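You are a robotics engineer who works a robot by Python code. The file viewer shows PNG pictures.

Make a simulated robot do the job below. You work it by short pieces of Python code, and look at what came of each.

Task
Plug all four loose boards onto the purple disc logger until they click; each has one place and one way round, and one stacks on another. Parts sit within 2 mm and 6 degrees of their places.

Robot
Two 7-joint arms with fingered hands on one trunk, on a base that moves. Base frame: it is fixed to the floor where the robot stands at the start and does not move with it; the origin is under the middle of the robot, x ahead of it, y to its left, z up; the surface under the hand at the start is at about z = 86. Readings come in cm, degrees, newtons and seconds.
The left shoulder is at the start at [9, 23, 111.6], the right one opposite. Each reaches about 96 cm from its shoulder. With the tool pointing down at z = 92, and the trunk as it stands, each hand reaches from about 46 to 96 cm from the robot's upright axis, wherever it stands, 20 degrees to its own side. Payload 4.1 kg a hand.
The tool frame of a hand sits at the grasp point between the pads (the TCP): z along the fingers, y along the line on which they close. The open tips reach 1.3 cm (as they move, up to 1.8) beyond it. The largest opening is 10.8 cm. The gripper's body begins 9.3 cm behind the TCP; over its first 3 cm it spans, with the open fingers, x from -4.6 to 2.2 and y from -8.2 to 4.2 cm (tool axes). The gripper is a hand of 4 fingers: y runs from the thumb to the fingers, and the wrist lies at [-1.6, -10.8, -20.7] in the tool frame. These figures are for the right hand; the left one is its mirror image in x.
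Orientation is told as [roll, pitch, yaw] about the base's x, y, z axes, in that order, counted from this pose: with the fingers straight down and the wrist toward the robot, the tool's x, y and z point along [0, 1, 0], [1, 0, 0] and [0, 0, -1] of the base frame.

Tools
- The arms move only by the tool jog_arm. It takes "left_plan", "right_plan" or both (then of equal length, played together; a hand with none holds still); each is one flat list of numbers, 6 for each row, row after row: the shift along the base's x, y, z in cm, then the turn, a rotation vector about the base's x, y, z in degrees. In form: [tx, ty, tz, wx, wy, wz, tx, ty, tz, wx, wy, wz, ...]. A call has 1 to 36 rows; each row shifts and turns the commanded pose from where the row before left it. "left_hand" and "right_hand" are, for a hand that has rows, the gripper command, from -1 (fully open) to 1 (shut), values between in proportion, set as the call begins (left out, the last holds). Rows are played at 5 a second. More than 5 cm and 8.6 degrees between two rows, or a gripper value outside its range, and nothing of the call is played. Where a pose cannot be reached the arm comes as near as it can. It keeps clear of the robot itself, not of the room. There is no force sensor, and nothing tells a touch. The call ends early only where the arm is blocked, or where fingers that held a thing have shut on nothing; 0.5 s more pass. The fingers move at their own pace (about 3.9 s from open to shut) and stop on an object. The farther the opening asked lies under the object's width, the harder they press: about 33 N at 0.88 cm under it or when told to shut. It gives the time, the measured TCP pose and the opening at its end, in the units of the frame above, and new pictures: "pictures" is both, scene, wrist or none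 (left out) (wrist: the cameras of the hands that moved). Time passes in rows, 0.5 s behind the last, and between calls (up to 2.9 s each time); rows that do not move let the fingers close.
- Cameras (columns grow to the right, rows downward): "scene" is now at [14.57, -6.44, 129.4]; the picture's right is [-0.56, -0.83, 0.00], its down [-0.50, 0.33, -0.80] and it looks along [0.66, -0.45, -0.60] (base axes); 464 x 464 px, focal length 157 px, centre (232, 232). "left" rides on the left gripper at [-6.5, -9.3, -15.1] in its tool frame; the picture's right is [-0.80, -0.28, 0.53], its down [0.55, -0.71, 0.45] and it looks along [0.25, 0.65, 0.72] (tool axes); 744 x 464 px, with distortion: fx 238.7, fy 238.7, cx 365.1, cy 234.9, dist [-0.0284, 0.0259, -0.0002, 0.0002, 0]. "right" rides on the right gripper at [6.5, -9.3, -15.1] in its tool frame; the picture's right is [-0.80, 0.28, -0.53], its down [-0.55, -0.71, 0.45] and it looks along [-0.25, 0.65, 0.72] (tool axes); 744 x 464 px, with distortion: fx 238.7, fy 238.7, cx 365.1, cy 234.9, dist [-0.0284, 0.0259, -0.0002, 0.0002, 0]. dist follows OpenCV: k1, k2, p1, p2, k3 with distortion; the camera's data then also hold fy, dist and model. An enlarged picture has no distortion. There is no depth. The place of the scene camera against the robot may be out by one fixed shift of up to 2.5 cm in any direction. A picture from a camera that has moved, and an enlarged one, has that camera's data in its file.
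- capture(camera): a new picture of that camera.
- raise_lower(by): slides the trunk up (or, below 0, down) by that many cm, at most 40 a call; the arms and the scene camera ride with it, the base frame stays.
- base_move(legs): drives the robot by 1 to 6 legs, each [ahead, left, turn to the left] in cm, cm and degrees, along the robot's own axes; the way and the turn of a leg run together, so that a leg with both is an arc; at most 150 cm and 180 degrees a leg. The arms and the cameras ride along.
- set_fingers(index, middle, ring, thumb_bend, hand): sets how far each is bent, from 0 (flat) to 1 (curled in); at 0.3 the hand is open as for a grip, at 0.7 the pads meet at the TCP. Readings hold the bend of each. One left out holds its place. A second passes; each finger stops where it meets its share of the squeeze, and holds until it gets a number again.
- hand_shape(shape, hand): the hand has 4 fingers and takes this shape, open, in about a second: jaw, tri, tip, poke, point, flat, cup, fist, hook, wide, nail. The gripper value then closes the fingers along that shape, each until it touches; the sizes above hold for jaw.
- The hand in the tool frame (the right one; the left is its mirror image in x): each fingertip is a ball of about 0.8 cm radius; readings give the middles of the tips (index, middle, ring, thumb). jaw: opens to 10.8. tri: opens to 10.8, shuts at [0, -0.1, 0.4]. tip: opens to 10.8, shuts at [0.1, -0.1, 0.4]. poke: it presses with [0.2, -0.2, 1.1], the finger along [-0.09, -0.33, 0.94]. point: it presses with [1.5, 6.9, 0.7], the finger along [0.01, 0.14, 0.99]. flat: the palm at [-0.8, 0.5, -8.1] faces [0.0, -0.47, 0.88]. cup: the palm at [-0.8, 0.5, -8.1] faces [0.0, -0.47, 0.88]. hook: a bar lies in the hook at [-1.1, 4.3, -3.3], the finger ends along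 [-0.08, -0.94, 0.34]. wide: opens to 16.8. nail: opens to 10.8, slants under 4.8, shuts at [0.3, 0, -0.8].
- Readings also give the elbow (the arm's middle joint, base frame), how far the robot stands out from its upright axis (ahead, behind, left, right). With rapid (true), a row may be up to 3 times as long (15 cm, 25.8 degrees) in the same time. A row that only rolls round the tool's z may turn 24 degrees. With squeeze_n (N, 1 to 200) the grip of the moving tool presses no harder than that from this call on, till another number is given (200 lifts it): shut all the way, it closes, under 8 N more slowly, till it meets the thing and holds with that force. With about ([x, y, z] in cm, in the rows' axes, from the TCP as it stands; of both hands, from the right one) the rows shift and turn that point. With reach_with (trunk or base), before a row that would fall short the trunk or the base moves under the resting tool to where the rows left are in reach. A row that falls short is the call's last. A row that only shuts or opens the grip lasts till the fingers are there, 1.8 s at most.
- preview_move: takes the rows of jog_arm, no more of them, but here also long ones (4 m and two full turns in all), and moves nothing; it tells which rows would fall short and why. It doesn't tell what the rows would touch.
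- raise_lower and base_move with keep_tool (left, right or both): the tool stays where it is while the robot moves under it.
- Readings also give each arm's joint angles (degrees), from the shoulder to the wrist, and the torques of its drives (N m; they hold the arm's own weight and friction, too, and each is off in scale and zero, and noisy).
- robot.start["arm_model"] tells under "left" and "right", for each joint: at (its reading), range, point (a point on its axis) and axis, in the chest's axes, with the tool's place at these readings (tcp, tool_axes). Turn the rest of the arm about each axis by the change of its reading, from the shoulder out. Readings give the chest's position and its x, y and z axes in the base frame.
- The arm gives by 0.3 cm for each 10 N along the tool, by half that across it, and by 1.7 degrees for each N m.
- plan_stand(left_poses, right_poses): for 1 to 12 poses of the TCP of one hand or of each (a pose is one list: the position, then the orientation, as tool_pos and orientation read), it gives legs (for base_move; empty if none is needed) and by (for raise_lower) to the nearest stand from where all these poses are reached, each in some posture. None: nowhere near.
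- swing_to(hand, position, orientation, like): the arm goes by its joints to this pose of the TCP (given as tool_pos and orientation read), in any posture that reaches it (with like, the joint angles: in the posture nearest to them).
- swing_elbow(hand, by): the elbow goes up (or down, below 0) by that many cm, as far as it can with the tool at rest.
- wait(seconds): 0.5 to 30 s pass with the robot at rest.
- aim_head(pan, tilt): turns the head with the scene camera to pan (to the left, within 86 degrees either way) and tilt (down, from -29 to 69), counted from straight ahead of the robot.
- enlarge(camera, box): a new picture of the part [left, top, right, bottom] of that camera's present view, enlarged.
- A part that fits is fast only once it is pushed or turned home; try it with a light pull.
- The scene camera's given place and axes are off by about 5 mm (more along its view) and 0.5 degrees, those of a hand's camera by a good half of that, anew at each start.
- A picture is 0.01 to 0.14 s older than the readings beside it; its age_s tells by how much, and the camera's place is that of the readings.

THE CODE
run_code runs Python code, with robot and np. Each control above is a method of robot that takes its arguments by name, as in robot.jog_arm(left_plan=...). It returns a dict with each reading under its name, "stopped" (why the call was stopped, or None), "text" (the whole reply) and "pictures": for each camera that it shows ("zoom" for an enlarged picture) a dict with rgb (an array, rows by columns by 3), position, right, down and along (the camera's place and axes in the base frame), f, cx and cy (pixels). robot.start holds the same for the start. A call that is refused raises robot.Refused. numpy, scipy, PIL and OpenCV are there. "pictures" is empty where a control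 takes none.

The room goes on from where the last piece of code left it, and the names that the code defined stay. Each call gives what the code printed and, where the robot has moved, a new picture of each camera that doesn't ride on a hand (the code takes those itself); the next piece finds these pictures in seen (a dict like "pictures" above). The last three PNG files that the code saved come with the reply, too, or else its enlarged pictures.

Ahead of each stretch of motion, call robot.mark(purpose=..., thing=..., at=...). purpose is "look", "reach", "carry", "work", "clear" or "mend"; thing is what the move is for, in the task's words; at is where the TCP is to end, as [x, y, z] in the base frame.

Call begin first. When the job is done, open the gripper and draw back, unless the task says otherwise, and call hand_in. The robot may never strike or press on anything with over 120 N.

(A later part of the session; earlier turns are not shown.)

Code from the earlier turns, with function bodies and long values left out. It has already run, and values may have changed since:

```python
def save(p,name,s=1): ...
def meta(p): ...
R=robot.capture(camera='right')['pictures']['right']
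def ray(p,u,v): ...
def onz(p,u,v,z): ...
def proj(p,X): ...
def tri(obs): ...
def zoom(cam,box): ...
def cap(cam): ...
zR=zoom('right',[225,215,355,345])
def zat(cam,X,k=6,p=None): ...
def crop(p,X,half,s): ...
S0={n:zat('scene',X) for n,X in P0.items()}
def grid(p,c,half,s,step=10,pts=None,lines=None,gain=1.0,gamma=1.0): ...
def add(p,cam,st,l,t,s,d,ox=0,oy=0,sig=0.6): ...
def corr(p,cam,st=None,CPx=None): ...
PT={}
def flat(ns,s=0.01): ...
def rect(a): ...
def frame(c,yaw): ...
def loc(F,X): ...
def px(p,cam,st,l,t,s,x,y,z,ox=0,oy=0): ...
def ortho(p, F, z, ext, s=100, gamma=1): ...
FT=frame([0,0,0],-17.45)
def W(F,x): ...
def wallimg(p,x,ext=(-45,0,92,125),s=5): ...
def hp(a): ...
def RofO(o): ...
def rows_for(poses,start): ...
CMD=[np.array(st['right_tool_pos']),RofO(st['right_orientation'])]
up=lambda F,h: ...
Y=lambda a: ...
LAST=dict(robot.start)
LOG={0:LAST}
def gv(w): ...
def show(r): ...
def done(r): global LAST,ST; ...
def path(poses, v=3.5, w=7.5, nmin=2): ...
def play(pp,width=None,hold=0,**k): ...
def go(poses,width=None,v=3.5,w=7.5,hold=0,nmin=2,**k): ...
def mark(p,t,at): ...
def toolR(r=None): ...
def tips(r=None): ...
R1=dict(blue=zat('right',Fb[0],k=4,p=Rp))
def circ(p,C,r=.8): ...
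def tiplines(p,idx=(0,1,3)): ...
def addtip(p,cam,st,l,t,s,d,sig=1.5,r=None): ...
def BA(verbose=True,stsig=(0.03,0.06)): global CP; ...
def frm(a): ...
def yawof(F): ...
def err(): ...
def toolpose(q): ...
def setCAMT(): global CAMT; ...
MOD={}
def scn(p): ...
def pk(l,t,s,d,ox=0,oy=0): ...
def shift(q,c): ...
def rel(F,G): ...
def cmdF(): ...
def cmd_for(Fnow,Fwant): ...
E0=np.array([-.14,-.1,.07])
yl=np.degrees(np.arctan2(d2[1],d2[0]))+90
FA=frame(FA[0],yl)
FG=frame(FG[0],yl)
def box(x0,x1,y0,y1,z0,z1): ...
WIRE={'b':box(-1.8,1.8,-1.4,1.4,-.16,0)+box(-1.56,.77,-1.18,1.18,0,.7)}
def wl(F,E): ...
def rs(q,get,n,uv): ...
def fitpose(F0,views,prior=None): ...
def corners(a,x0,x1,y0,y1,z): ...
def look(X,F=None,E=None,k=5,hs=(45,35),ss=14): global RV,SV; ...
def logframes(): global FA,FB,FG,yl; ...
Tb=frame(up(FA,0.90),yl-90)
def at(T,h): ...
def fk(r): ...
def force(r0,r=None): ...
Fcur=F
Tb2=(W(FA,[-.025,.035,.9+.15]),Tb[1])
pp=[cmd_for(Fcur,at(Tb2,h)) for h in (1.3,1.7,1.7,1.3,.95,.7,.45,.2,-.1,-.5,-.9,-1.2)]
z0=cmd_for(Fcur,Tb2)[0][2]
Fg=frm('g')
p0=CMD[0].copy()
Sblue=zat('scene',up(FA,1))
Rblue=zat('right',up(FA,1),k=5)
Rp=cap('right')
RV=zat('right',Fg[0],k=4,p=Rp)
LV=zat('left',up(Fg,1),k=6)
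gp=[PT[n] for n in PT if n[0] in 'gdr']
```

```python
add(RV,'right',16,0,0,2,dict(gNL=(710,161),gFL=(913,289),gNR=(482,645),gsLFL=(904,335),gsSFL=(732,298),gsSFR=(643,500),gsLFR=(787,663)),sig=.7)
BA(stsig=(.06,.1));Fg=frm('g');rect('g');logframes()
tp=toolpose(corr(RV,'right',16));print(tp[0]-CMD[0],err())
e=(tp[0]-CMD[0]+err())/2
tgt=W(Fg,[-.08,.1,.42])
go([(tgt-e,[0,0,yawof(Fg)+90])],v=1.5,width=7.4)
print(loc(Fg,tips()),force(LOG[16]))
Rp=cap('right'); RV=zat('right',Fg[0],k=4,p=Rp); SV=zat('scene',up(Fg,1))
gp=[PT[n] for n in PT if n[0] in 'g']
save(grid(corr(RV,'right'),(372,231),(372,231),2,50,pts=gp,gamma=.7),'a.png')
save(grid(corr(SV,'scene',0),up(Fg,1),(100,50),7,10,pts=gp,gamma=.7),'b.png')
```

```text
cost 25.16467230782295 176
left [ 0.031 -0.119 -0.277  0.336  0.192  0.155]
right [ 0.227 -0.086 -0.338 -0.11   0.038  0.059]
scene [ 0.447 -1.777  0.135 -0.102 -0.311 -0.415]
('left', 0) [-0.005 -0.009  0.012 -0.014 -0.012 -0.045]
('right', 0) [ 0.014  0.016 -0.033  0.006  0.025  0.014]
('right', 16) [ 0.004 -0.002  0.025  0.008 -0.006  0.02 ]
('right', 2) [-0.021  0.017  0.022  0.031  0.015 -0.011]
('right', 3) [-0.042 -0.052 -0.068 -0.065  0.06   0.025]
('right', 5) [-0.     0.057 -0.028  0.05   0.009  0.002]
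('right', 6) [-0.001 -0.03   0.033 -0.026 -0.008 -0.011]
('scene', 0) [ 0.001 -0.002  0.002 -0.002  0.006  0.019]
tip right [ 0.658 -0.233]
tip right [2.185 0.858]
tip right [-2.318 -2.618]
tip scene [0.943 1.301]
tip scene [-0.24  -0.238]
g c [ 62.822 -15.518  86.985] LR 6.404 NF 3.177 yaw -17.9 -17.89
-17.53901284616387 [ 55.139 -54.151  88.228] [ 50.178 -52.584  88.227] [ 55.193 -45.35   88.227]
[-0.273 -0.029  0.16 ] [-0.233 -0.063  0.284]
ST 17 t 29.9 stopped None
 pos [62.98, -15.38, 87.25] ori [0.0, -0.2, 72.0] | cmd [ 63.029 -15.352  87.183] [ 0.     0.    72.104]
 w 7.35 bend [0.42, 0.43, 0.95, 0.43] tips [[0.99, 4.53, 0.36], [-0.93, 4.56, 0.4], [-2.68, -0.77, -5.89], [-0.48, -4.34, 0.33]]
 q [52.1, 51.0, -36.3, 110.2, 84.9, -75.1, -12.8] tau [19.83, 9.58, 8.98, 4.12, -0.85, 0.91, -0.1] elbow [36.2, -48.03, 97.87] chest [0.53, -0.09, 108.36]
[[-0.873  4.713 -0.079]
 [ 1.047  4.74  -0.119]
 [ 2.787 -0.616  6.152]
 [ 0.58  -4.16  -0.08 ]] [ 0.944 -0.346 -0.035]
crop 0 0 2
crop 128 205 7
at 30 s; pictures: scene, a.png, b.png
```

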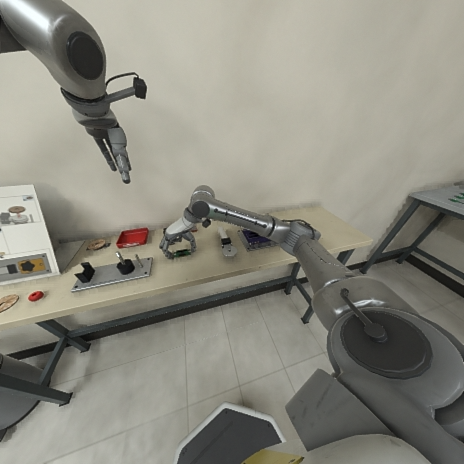

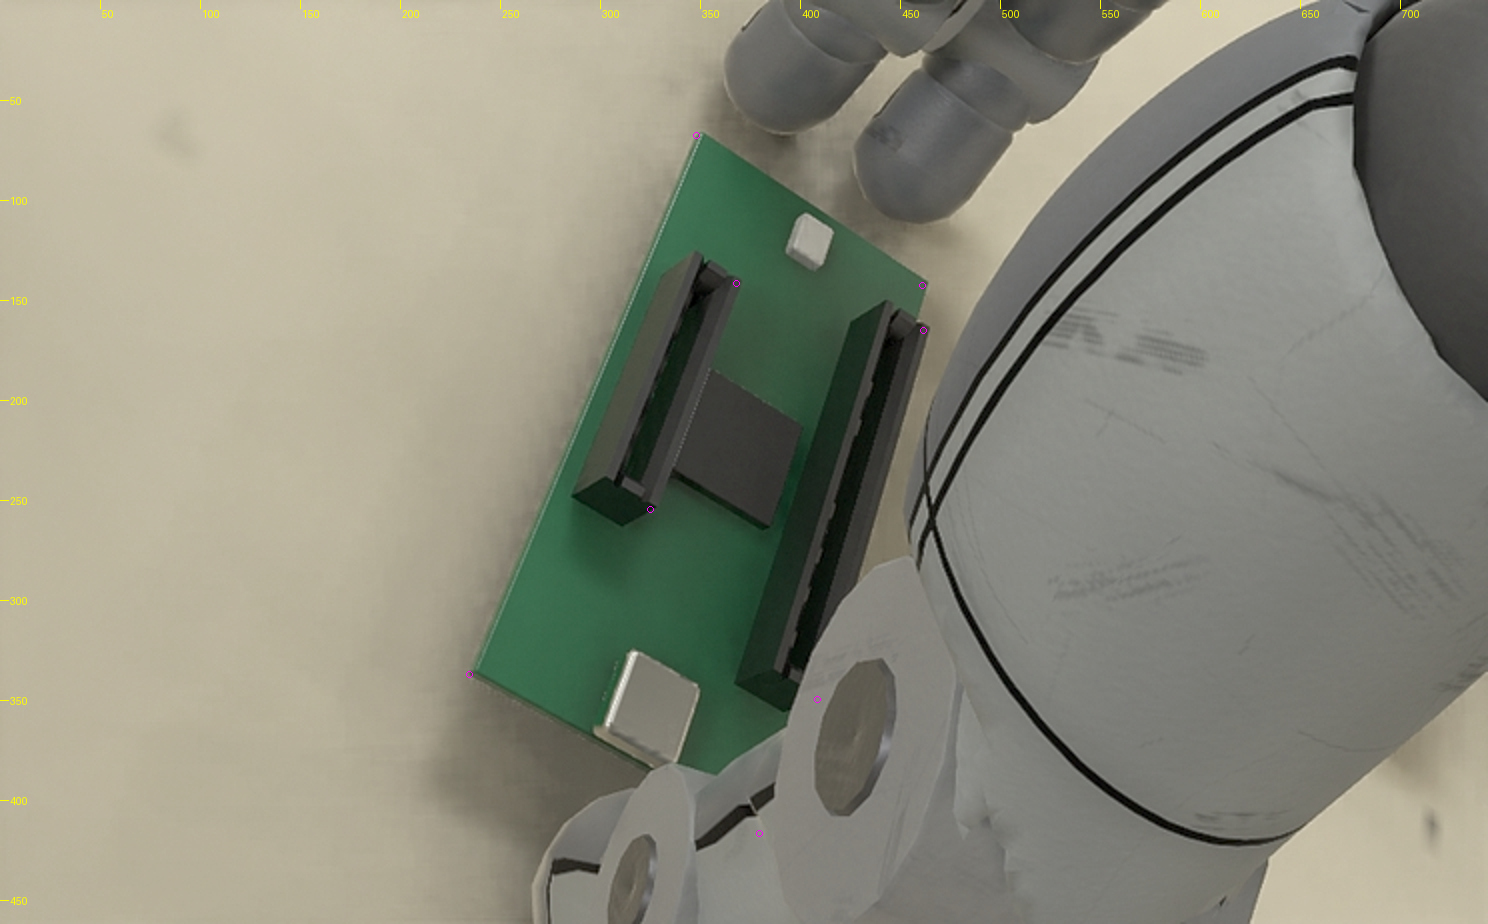

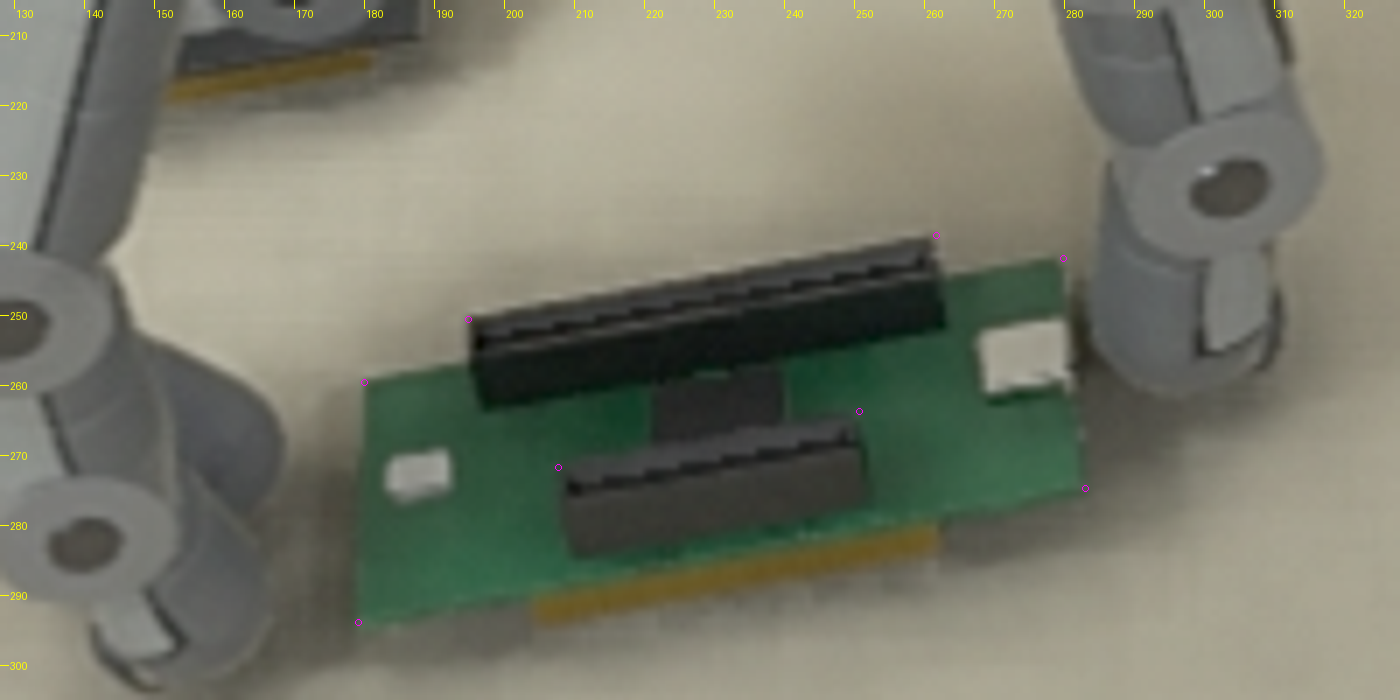

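```python
add(RV,'right',17,0,0,2,dict(gNL=(703,132),gFL=(928,281),gNR=(473,670),gsLFL=(930,328),gsSFL=(741,279),gsSFR=(655,508)),sig=.7)
Rg17=RV
play([(CMD[0]+Fg[1]@np.array([-.17,-.12,.07]),CMD[1])],width=0,hold=3,squeeze_n=16)
print(loc(Fg,tips()),force(LOG[16]))
Rp=cap('right'); RV=zat('right',Fg[0],k=4,p=Rp); SV=zat('scene',up(Fg,1))
save(grid(corr(RV,'right'),(372,231),(372,231),2,50,pts=gp,gamma=.7),'a.png')
save(grid(corr(SV,'scene',0),up(Fg,1),(100,50),7,10,pts=gp,gamma=.7),'b.png')
```

```text
ST 18 t 31.1 stopped None
 pos [62.69, -15.42, 87.31] ori [0.0, -0.2, 72.0] | cmd [ 62.831 -15.414  87.253] [ 0.     0.    72.104]
 w 5.83 bend [0.48, 0.48, 0.97, 0.49] tips [[0.94, 3.72, 0.35], [-0.9, 3.79, 0.39], [-2.7, -0.86, -6.28], [-0.39, -3.66, 0.28]]
 q [51.9, 51.3, -36.1, 110.7, 84.9, -75.1, -12.7] tau [20.46, 9.1, 8.64, 3.5, -0.77, 0.89, -0.14] elbow [36.18, -48.2, 97.93] chest [0.53, -0.09, 108.36]
[[-1.089  3.776 -0.012]
 [ 0.752  3.842 -0.052]
 [ 2.543 -0.834  6.602]
 [ 0.228 -3.607  0.032]] [ 0.496 -0.675  0.593]
crop 0 0 2
crop 128 205 7
at 31 s; pictures: scene, a.png, b.png
```

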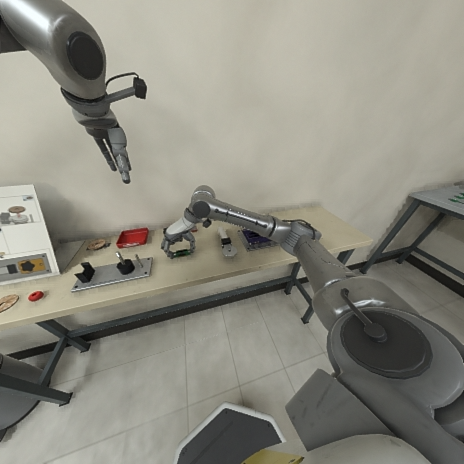

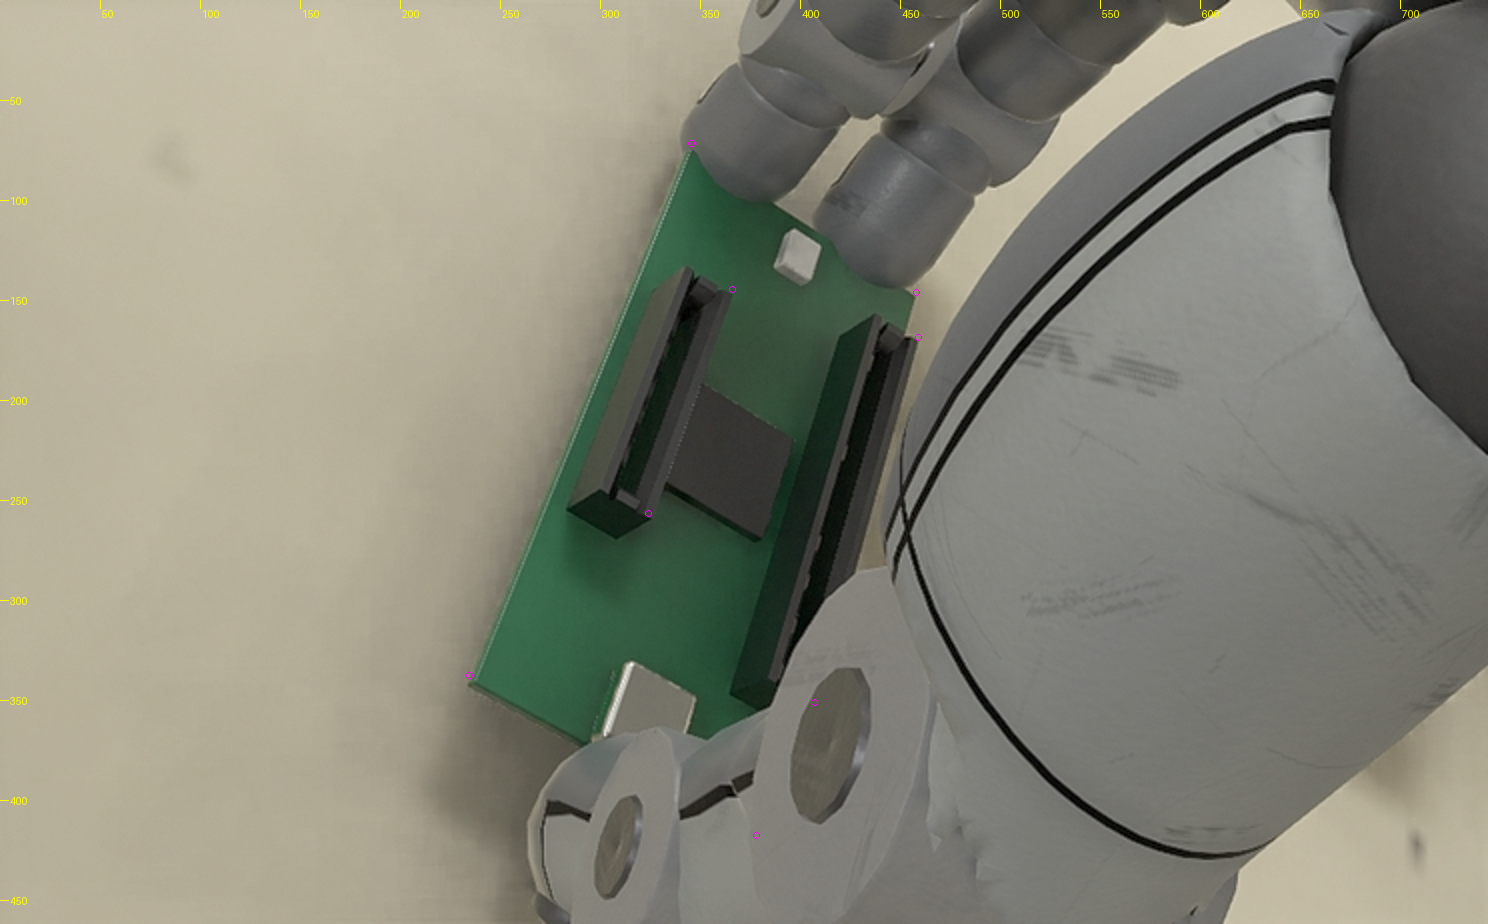

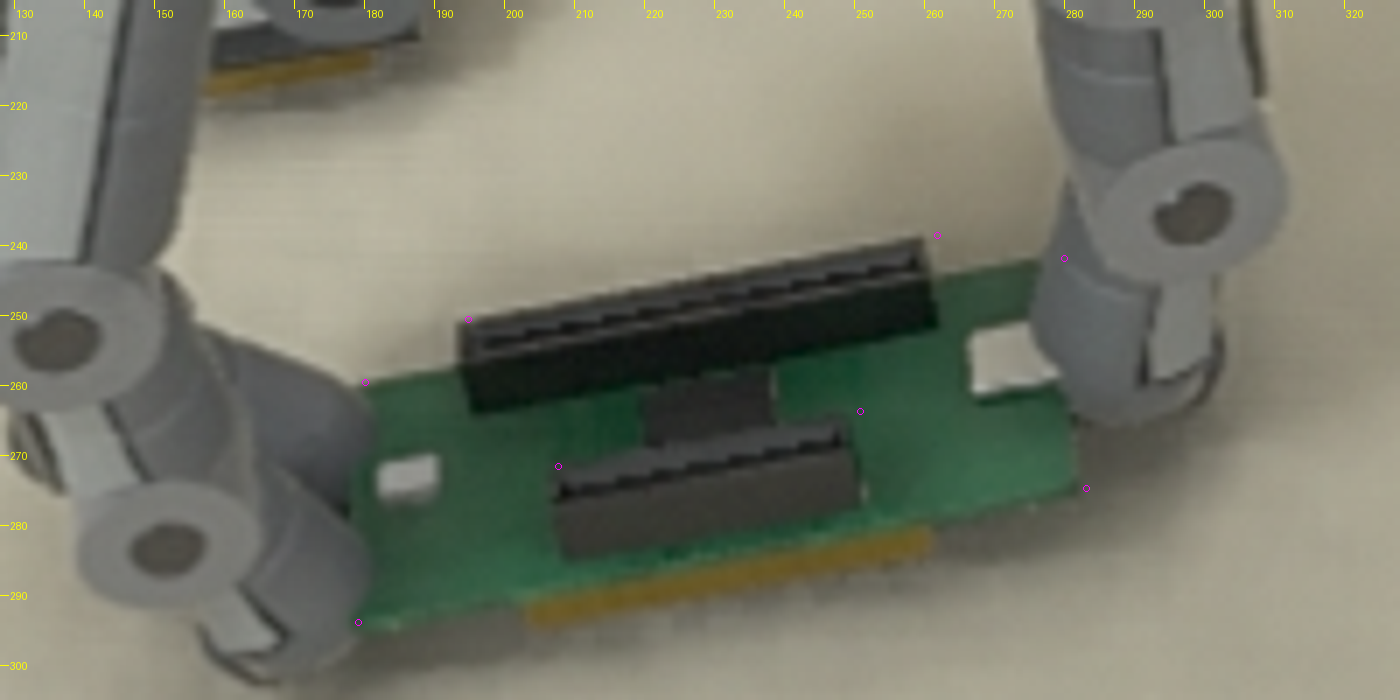

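```python
BA(False,stsig=(.06,.1));Fg=frm('g');logframes()
for n in ['gFL','gFR','gNL','gNR','gsLFL','gsLFR','gsSFL','gsSFR']: print(n,loc(Fg,PT[n]))
corners('g',-1.595,1.595,-3.2,3.2,0);corners('gsL',.815,1.39,-2.135,2.135,.735);corners('gsS',-1.39,-.815,-1.335,1.335,.735)
F,qs=fitpose(Fg,[(corr(RV,'right'),pk(0,0,2,dict(gFL=(916,293),gNR=(471,683),gsLFL=(918,340),gsSFL=(731,292),gsSFR=(650,521),gsSNL=(686,266),gsLNL=(876,314),gsSNR=(602,491))),{},.8,(.06,.1)),
  (corr(SV,'scene',0),pk(128,205,7,dict(gsLFL=(457,322),gsLFR=(922,236),gNR=(1078,491))),{},.5,(.03,.01))])
print(rel(Fg,F));Fcur=F
X,e=tri([(corr(R1['far'],'right',2),790/2,367/2),(corr(R,'right',0),322/1.5,309/1.5)]);print('lever',loc(FT,X),e)
Tg=frame(up(FG,1.0),yl-180)
c=cmd_for(Fcur,at(Tg,1.3));print(c[0],c[1].as_euler('xyz',degrees=True))
p0=CMD[0].copy();ey=c[1].as_euler('xyz',degrees=True)
poses=[(p0+[0,0,2.5],CMD[1]),(p0+[-.8,-3,7],[0,0,54]),(np.r_[c[0][:2]+[.8,3],94.3],[0,0,ey[2]+18]),(c[0]+[0,0,1.2],c[1]),c]
pp=path(poses,v=2.4,w=8.2);print(len(pp))
print(robot.preview_move(right_plan=rows_for(pp,CMD))['text'])
```

```text
-17.545143968826707 [ 55.138 -54.146  88.236] [ 50.179 -52.58   88.236] [ 55.193 -45.347  88.236]
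gFL [1.589 3.203 0.001]
gFR [ 1.588 -3.202  0.001]
gNL [-1.588  3.203  0.   ]
gNR [-1.589 -3.204 -0.003]
gsLFL [1.391 2.12  0.726]
gsLFR [ 1.389 -2.132  0.741]
gsSFL [-0.816  1.327  0.717]
gsSFR [-0.817 -1.341  0.725]
{'gFL': [-0.4, 0.8], 'gNR': [0.6, 0.2], 'gsLFL': [-0.0, -0.6], 'gsSFL': [0.6, 1.1], 'gsSFR': [0.0, -0.2], 'gsSNL': [0.3, -0.3], 'gsLNL': [0.1, -1.0], 'gsSNR': [-1.4, -0.0]} {}
{'gsLFL': [-0.2, -0.1], 'gsLFR': [0.6, 0.3], 'gNR': [-0.1, -0.1]} {}
sd [0.072 0.035 0.068 0.528 0.516 0.181] cams [ 0.034  0.043  0.026  0.032 -0.038  0.017 -0.008 -0.01  -0.006 -0.001
  0.001 -0.001]
(array([ 0.097,  0.093, -0.108]), array([ 0.449, -0.252,  0.686]))
lever [ 62.91  -12.297  89.929] [0.30774624396039857, 0.30774624396039174]
[ 55.585 -45.192  90.901] [   0.247    0.452 -108.206]
26
every row is in reach
right fingertips at the last pose, as now bent (base frame): [[55.2, -49.1, 90.6], [53.4, -48.6, 90.6], [53.1, -43.7, 97.3], [56.3, -41.6, 90.7]]
at 31 s; pictures: scene
```

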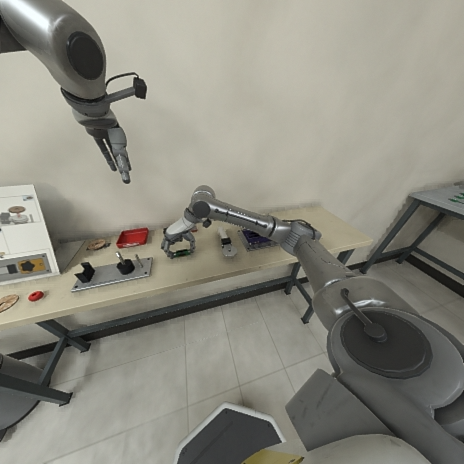

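```python
Fcur=frame(W(Fg,[.03,.07,0]),yawof(Fg)+.6)
c=cmd_for(Fcur,at(Tg,1.3));ey=c[1].as_euler('xyz',degrees=True)
poses=[(p0+[0,0,2.5],CMD[1]),(p0+[-.8,-3,7],[0,0,54]),(np.r_[c[0][:2]+[.8,3],94.3],[0,0,ey[2]+18]),(c[0]+[0,0,1.2],c[1]),c]
mark('carry','green board',c[0]-[0,0,1.3])
play(path(poses,v=2.4,w=8.2))
look(up(FG,1.5),k=4,hs=(75,50),ss=9)
```

```text
ST 19 t 36.8 stopped None
 pos [55.39, -45.24, 90.91] ori [-0.4, 0.2, -108.0] | cmd [ 55.517 -45.189  90.791] [   0.      0.   -108.12]
 w 5.76 bend [0.48, 0.48, 1.0, 0.49] tips [[1.06, 3.69, 0.36], [-0.9, 3.64, 0.33], [-2.74, -0.35, -7.11], [-0.4, -3.83, 0.32]]
 q [83.0, 79.0, -84.6, 116.6, 85.1, -111.9, 160.7] tau [16.83, 7.43, 8.59, -0.29, -1.34, -0.72, -0.16] elbow [29.87, -54.79, 117.91] chest [0.39, -0.23, 108.58]
crop 0 0 2
crop 154 207 9
at 37 s; pictures: scene, a.png, b.png
```

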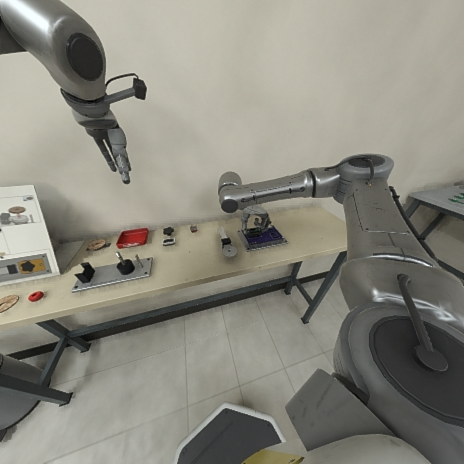

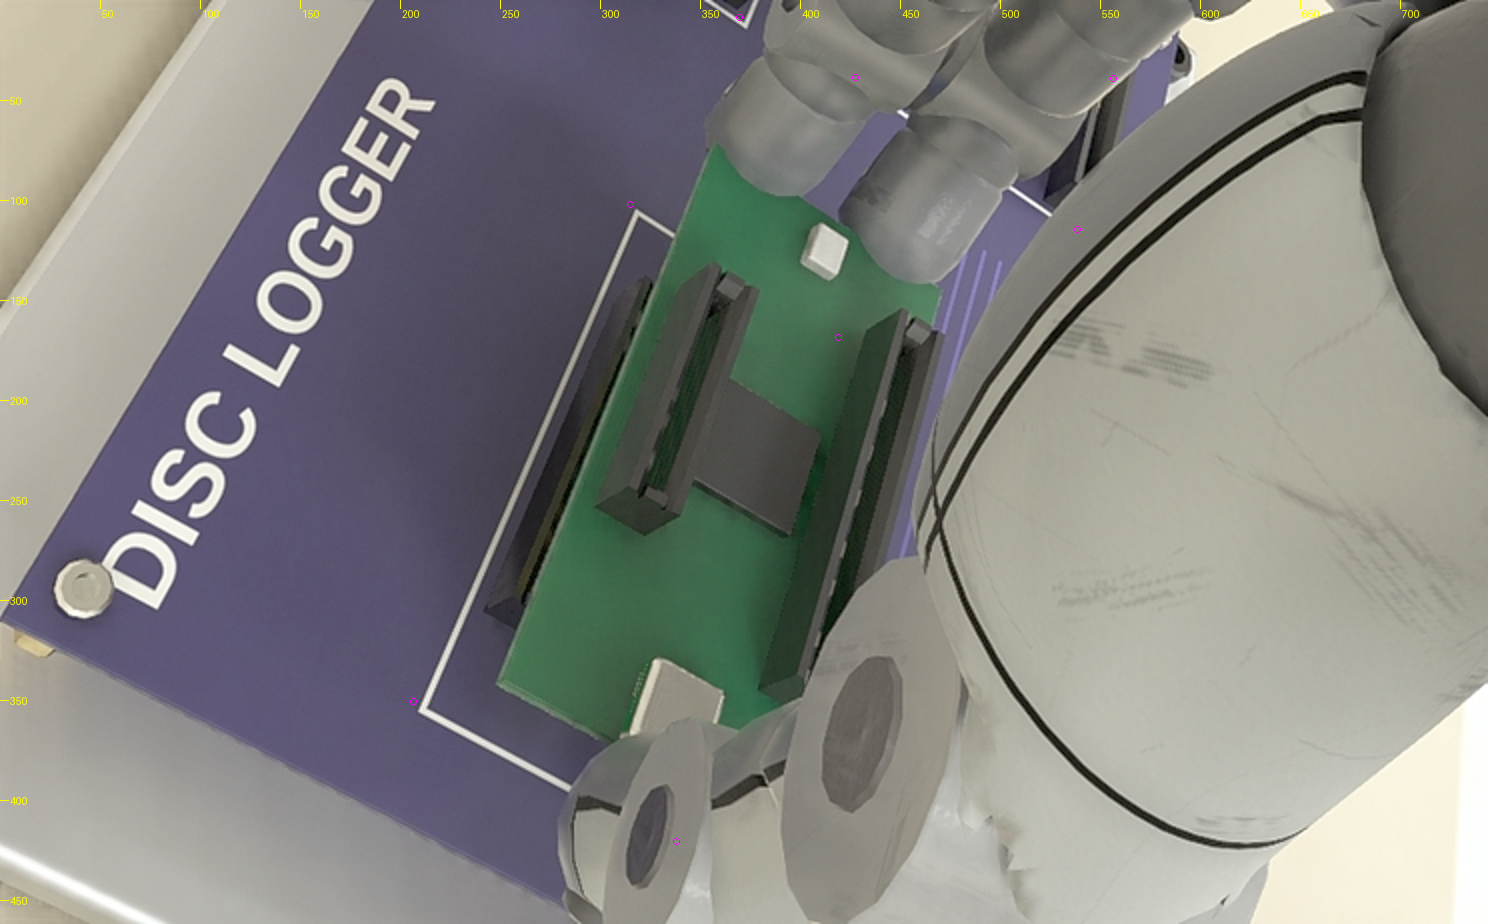

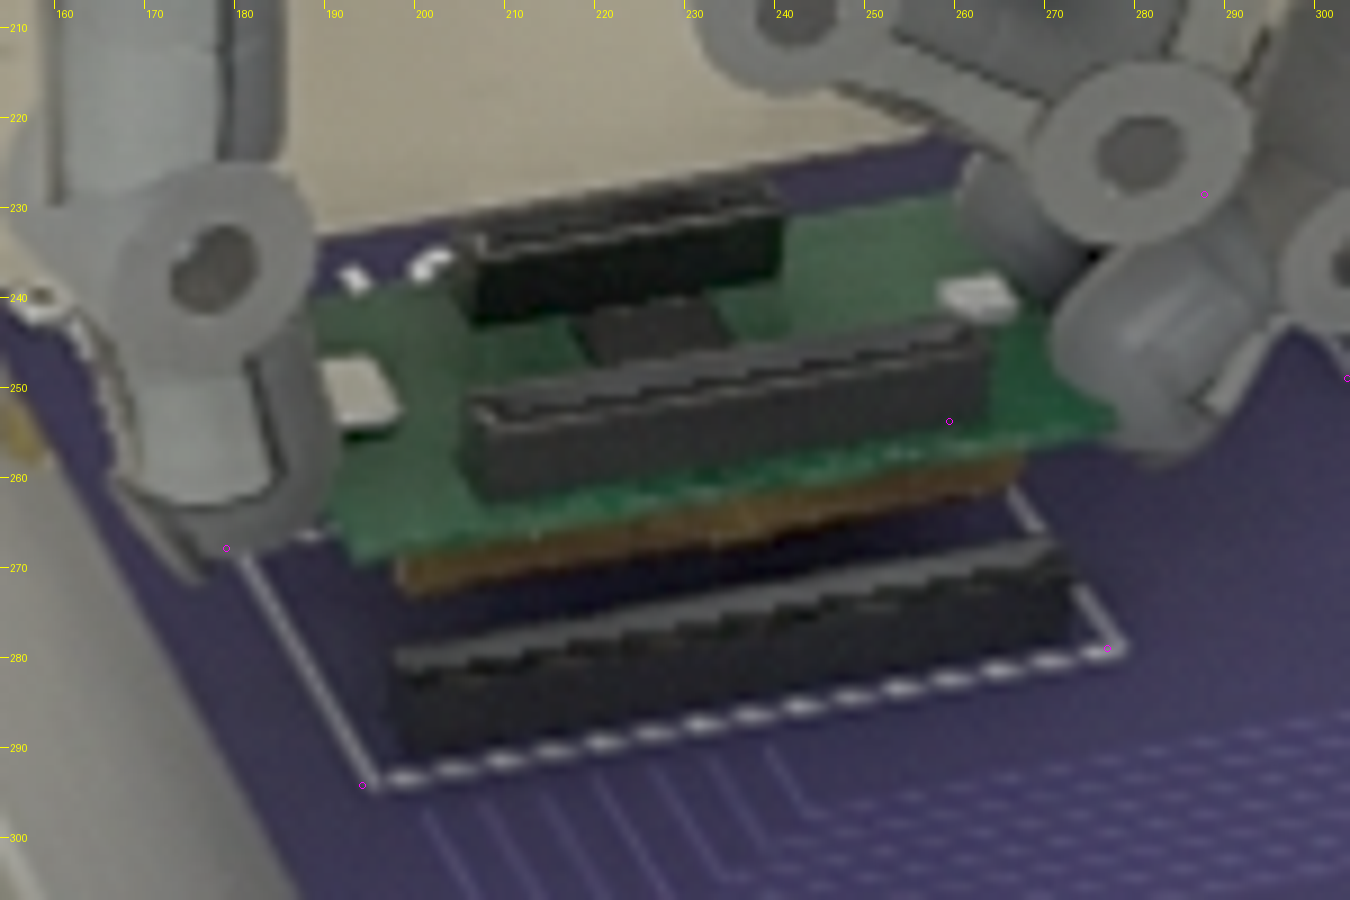

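```python
lmR=dict(GFR=(638,213),GFL=(422,710),ANL=(746,25),scFL=(85,587))
add(RV,'right',19,0,0,2,lmR,sig=.7)
add(zR,'right',0,0,0,2,dict(scFL=(750,108)),sig=.7);add(S0['log'],'scene',0,66,139,4.5,dict(scFL=(220,293)),sig=.8)
BA(stsig=(.06,.1));logframes();Tg=frame(up(FG,1.0),yl-180)
MOD['gbR']=np.array([1.19,-2.61,-.92]);MOD['gbL']=np.array([1.19,2.61,-.92])
lmS=pk(154,207,9,{'GNL':(375,785),'GNR':(1123,647),'GFL-GNL':(247,562)})
F,qs=fitpose(at(Tg,1.3),[(corr(RV,'right'),pk(0,0,2,{'gFL':(942,290),'gNR':(500,682),'gsLFL':(944,335),'gsSFL':(760,289),'gsSFR':(679,515),'gsSNL':(715,262),'gsLNL':(903,309),'gsSNR':(632,487),'gNL-gNR':(713,152)}),pk(0,0,2,lmR),.8,(.08,.12)),
  (corr(SV,'scene',0),pk(154,207,9,{'gFR':(355,555),'gsSNL':(762,172),'gsLNR':(458,396),'gNL-gNR':(930,197),'gNL-gNR#2':(330,297)}),lmS,.5,(.1,.04))])
print(rel(frame(Tg[0],yl),F));Fcur=F
WIRE['g']=box(-1.6,1.6,-3.2,3.2,-.16,0)+box(.815,1.39,-2.135,2.135,0,.735)+box(-1.39,-.815,-1.335,1.335,0,.735)+box(1.02,1.18,-2.6,2.6,-.92,-.16)
save(grid(qs[1],up(FG,1.5),(75,50),9,10,lines=wl(F,WIRE['g']),gamma=.65),'b.png')
```

```text
cost 29.122549023820085 197
left [ 0.024 -0.13  -0.295  0.312  0.198  0.176]
right [ 0.227 -0.099 -0.353 -0.115  0.006  0.045]
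scene [ 0.45  -1.799  0.122 -0.116 -0.313 -0.415]
('left', 0) [-0.005 -0.009  0.013 -0.013 -0.009 -0.046]
('right', 0) [ 0.014  0.014 -0.032  0.007  0.018 -0.005]
('right', 16) [-0.004  0.003  0.038  0.028 -0.008  0.008]
('right', 17) [-0.003  0.002 -0.051 -0.052  0.037  0.043]
('right', 19) [ 0.045 -0.033  0.008 -0.036 -0.03   0.047]
('right', 2) [-0.021  0.035  0.03   0.059  0.008 -0.026]
('right', 3) [-0.041 -0.034 -0.057 -0.048  0.055  0.029]
('right', 5) [-0.015  0.058 -0.025  0.046  0.022  0.001]
('right', 6) [-0.015 -0.029  0.036 -0.03   0.004 -0.011]
('scene', 0) [ 0.001 -0.002  0.002 -0.002  0.007  0.019]
tip right [1.111 0.146]
tip right [2.587 1.218]
tip right [-1.883 -2.374]
tip scene [0.854 1.359]
tip scene [-0.325 -0.174]
-17.53322268494705 [ 55.115 -54.127  88.256] [ 50.158 -52.562  88.255] [ 55.169 -45.33   88.255]
{'gFL': [-0.6, 0.6], 'gNR': [0.2, -0.2], 'gsLFL': [0.6, 0.1], 'gsSFL': [0.3, 0.2], 'gsSFR': [0.4, 1.0], 'gsSNL': [-0.0, -0.9], 'gsLNL': [0.3, -0.4], 'gsSNR': [-1.6, 0.0], 'gNL-gNR': [-0.3]} {'GFR': [-0.1, -0.4], 'GFL': [0.1, -0.2], 'ANL': [-0.0, 0.1], 'scFL': [0.2, 0.1]}
{'gFR': [0.3, -0.1], 'gsSNL': [0.1, -0.3], 'gsLNR': [0.1, 0.1], 'gNL-gNR': [0.2], 'gNL-gNR#2': [-0.1]} {'GNL': [-0.1, -0.1], 'GNR': [-0.4, 0.1], 'GFL-GNL': [-0.1]}
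sd [0.017 0.016 0.027 0.324 0.402 0.148] cams [ 0.052 -0.029  0.015 -0.039 -0.027  0.034 -0.003 -0.015 -0.009  0.002
 -0.    -0.002]
(array([0.115, 0.254, 1.267]), array([  -0.547,    0.474, -179.801]))
crop 155 206 9
at 37 s; pictures: b.png
```

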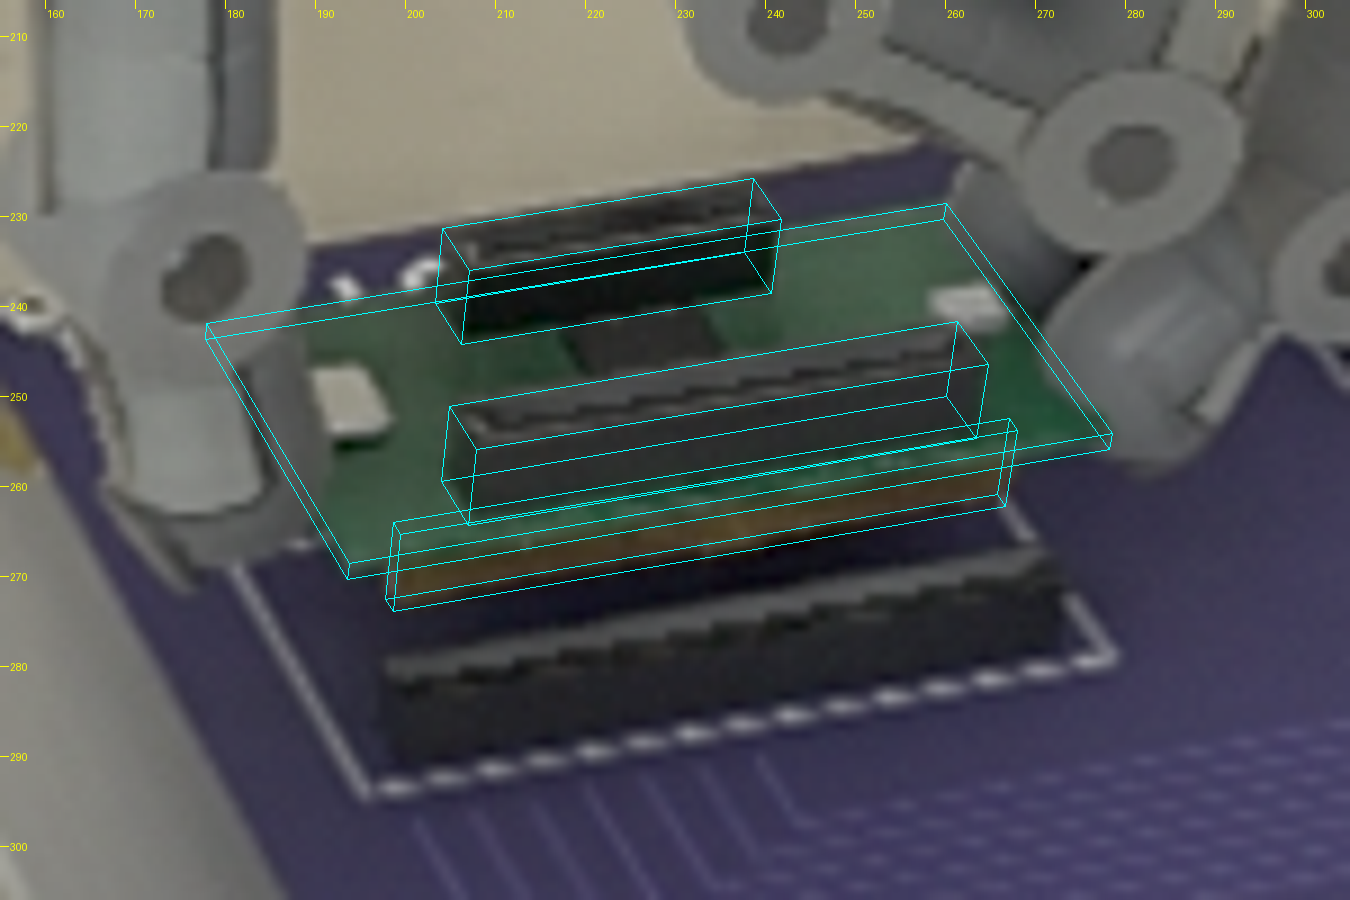

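```python
z0=cmd_for(Fcur,Tg)[0][2];F_free=Fcur;REF=LAST
play([cmd_for(Fcur,at(Tg,h)) for h in (1.05,.85,.65,.45,.2)])
print('z0',z0,'F',force(REF),'err',err())
look(up(FG,1.5),k=4,hs=(75,50),ss=9)
```

```text
ST 20 t 38.3 stopped None
 pos [55.29, -45.5, 90.02] ori [-0.5, -0.6, -108.0] | cmd [ 55.334 -45.395  89.724] [  -0.466   -0.553 -108.319]
 w 5.74 bend [0.48, 0.48, 1.0, 0.49] tips [[1.06, 3.69, 0.36], [-1.02, 3.72, 0.4], [-2.74, -0.35, -7.11], [-0.4, -3.83, 0.32]]
 q [89.0, 78.7, -94.0, 116.6, 86.0, -107.7, 161.2] tau [15.67, 3.83, 7.0, -0.53, -0.67, -0.04, -0.14] elbow [30.13, -54.25, 119.62] chest [0.48, -0.11, 108.51]
z0 89.52423297688682 F [-0.805 -1.366  5.114] err [-0.044 -0.105  0.296]
crop 0 0 2
crop 154 207 9
at 38 s; pictures: scene, a.png, b.png
```

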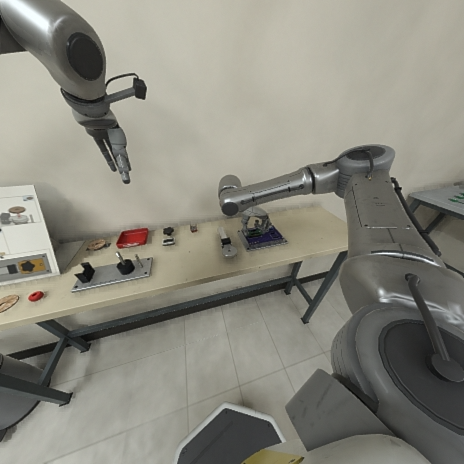

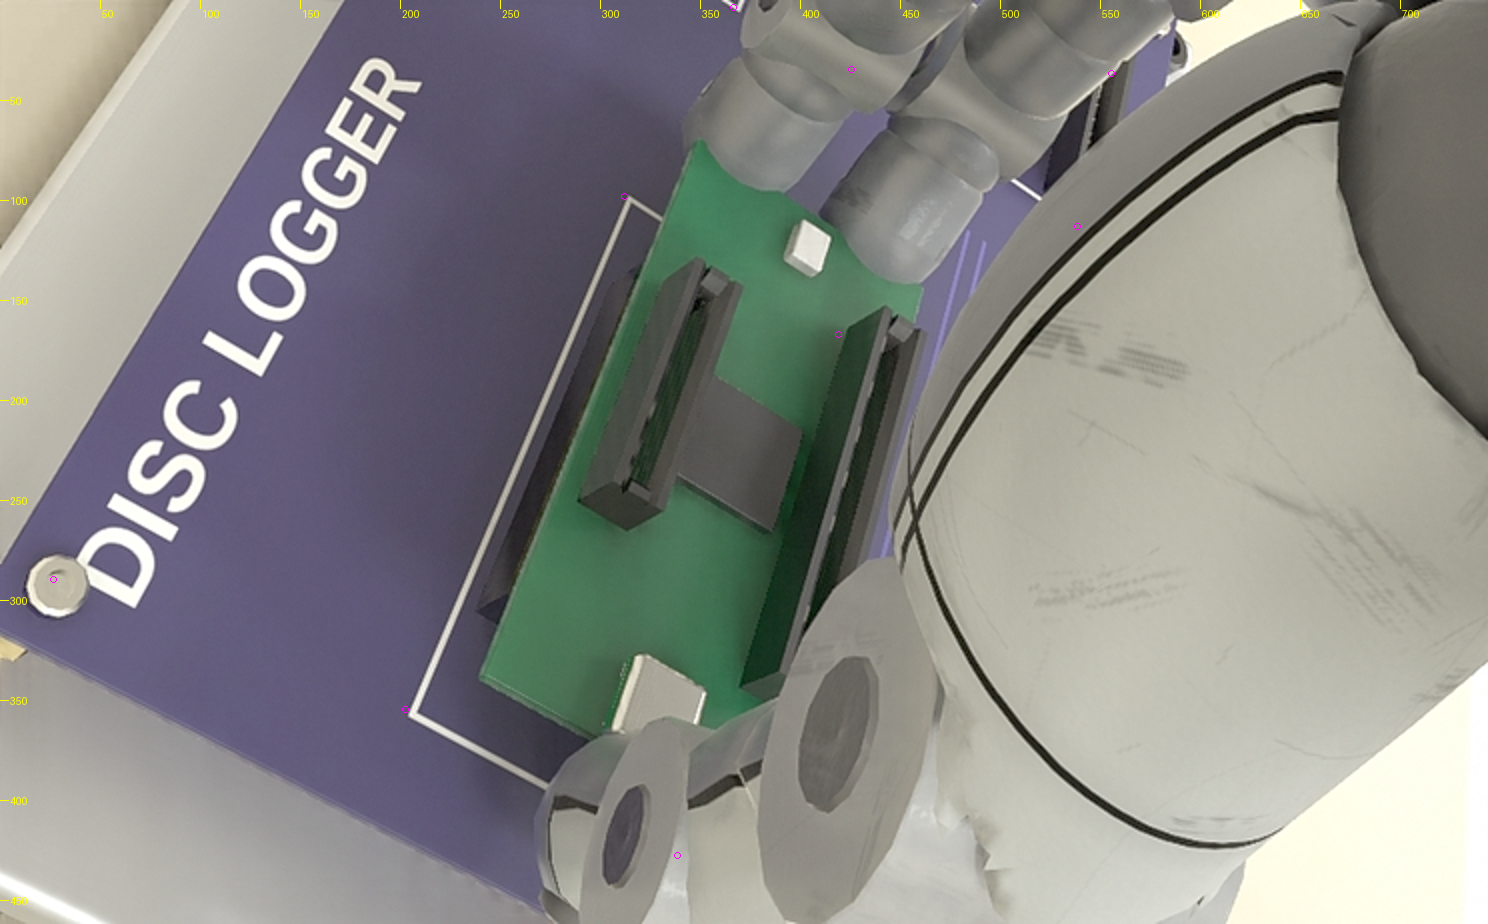

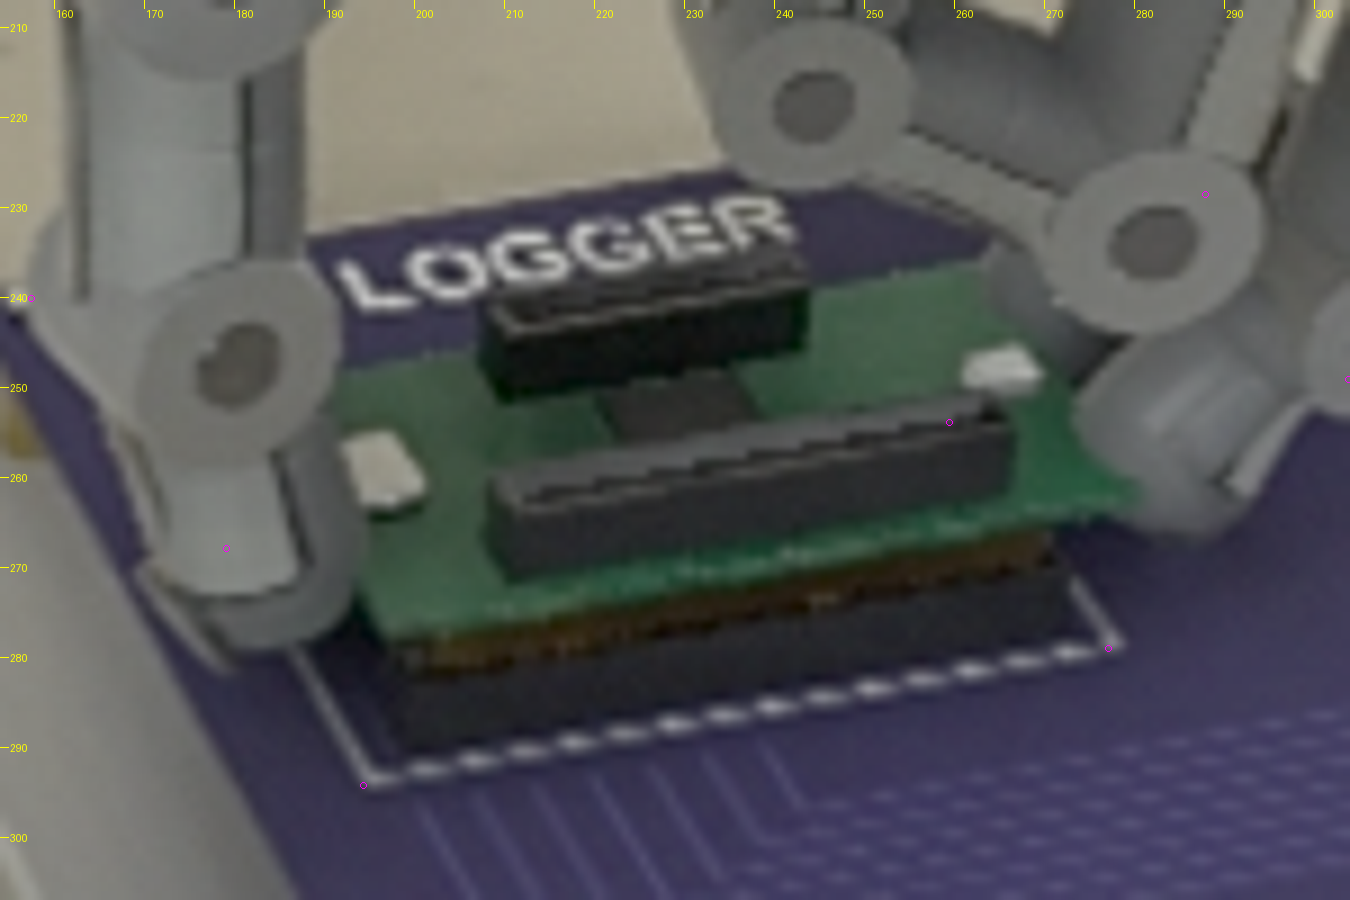

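```python
lmR=dict(GFR=(630,200),GFL=(412,715),scFL=(57,584))
lmS=pk(154,207,9,{'GNL':(370,783),'GNR':(1120,645),'GFL-GNL':(297,655)})
F,qs=fitpose(at(Tg,.5),[(corr(RV,'right'),pk(0,0,2,{'gFL':(923,287),'gNR':(482,676),'gsLFL':(926,332),'gsSFL':(743,284),'gsSFR':(663,509),'gsSNL':(698,257),'gsLNL':(885,306),'gsSNR':(614,481),'gNL-gNR':(695,148)}),pk(0,0,2,lmR),.8,(.08,.12)),
  (corr(SV,'scene',0),pk(154,207,9,{'gFR':(383,632),'gsLNR':(488,473),'gNL-gNR':(950,266),'gNL-gNR#2':(360,369)}),lmS,.5,(.1,.04))])
d,a=rel(frame(Tg[0],yl),F);print(d,a)
if np.hypot(*d[:2])<.08:
    mark('work','green board',np.r_[CMD[0][:2],z0])
    play([(np.r_[CMD[0][:2],z0+h],CMD[1]) for h in (0,-.2,-.45,-.7)],squeeze_n=24,width=0)
    print('F',force(REF),'err',err())
    look(up(FG,1.5),k=4,hs=(75,50),ss=9)
```

```text
{'gFL': [-0.6, 0.7], 'gNR': [0.3, -0.3], 'gsLFL': [0.5, 0.1], 'gsSFL': [0.3, 0.2], 'gsSFR': [-0.1, 1.3], 'gsSNL': [0.2, -1.1], 'gsLNL': [0.4, -0.7], 'gsSNR': [-0.9, 0.0], 'gNL-gNR': [-0.3]} {'GFR': [-0.2, -0.1], 'GFL': [-0.6, -0.4], 'scFL': [0.8, 0.3]}
{'gFR': [0.5, -0.1], 'gsLNR': [-0.1, 0.1], 'gNL-gNR': [0.1], 'gNL-gNR#2': [-0.0]} {'GNL': [0.1, -0.1], 'GNR': [-0.5, 0.1], 'GFL-GNL': [0.1]}
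sd [0.018 0.017 0.029 0.343 0.407 0.157] cams [ 0.024 -0.039 -0.051 -0.026 -0.043  0.031  0.01  -0.028 -0.006  0.
 -0.001 -0.002]
[ 0.002 -0.032  0.554] [  -0.002    0.876 -179.909]
t: 39.6
left_tool_pos: [66.98, -7.7, 117.71]
left_orientation: [0.1, 0.1, 0.0]
left_width: 10.78
left_shape: jaw
left_bend: [0.3, 0.3, 0.3, 0.3]
left_fingertips: [[-0.91, 6.12, 0.37], [0.93, 6.14, 0.33], [2.82, 6.2, 0.06], [0.79, -6.03, 0.21]]
left_joint angles: [114.4, 29.8, -66.3, 61.5, -102.4, 91.3, -124.4]
left_joint torques: [16.56, 15.15, 4.99, -2.74, -0.58, -0.91, -0.23]
left_elbow: [43.06, 23.37, 129.3]
right_tool_pos: [55.05, -46.09, 89.73]
right_orientation: [-0.8, -1.5, -108.2]
right_width: 2.81
right_shape: tri
right_bend: [0.67, 0.59, 1.0, 0.63]
right_fingertips: [[0.73, 1.52, 0.13], [-1.03, 2.35, 0.25], [-2.74, -0.35, -7.11], [0.28, -0.07, -0.36]]
right_joint angles: [88.6, 78.7, -94.4, 116.5, 85.5, -108.1, 161.0]
right_joint torques: [17.56, 2.0, 9.67, 0.75, -1.01, 1.34, -0.15]
right_elbow: [30.53, -54.14, 119.63]
right joints allow a turn about the tool's z of: [10.0, -320.0]
trunk travel left (down, up): [-59.2, 34.8]
robot x, y, heading: [-0.16, -0.38, -0.1]
stands out: [75.2, 28.9, 31.2, 62.7]
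chest position: [0.47, -0.26, 108.5]
chest axes: [[1.0, 0.0, -0.0038], [0.0, 1.0, 0.0024], [0.0038, -0.0024, 1.0]]
head pan, tilt: [-33.9, 36.6]
stopped in row 3 (right hand): the held thing left the tool; the commanded pose is now the measured one
ST 21 t 39.6 stopped stopped in row 3 (right hand): the held thing left the tool; the commanded pose is now the measured one
 pos [55.05, -46.09, 89.73] ori [-0.8, -1.5, -108.2] | cmd [ 55.334 -45.395  88.824] [  -0.466   -0.553 -108.319]
 w 2.81 bend [0.67, 0.59, 1.0, 0.63] tips [[0.73, 1.52, 0.13], [-1.03, 2.35, 0.25], [-2.74, -0.35, -7.11], [0.28, -0.07, -0.36]]
 q [88.6, 78.7, -94.4, 116.5, 85.5, -108.1, 161.0] tau [17.56, 2.0, 9.67, 0.75, -1.01, 1.34, -0.15] elbow [30.53, -54.14, 119.63] chest [0.47, -0.26, 108.5]
F [-4.402 -7.109  3.924] err [-0.284 -0.695  0.906]
crop 0 0 2
crop 154 207 9
at 40 s; pictures: scene, a.png, b.png
```

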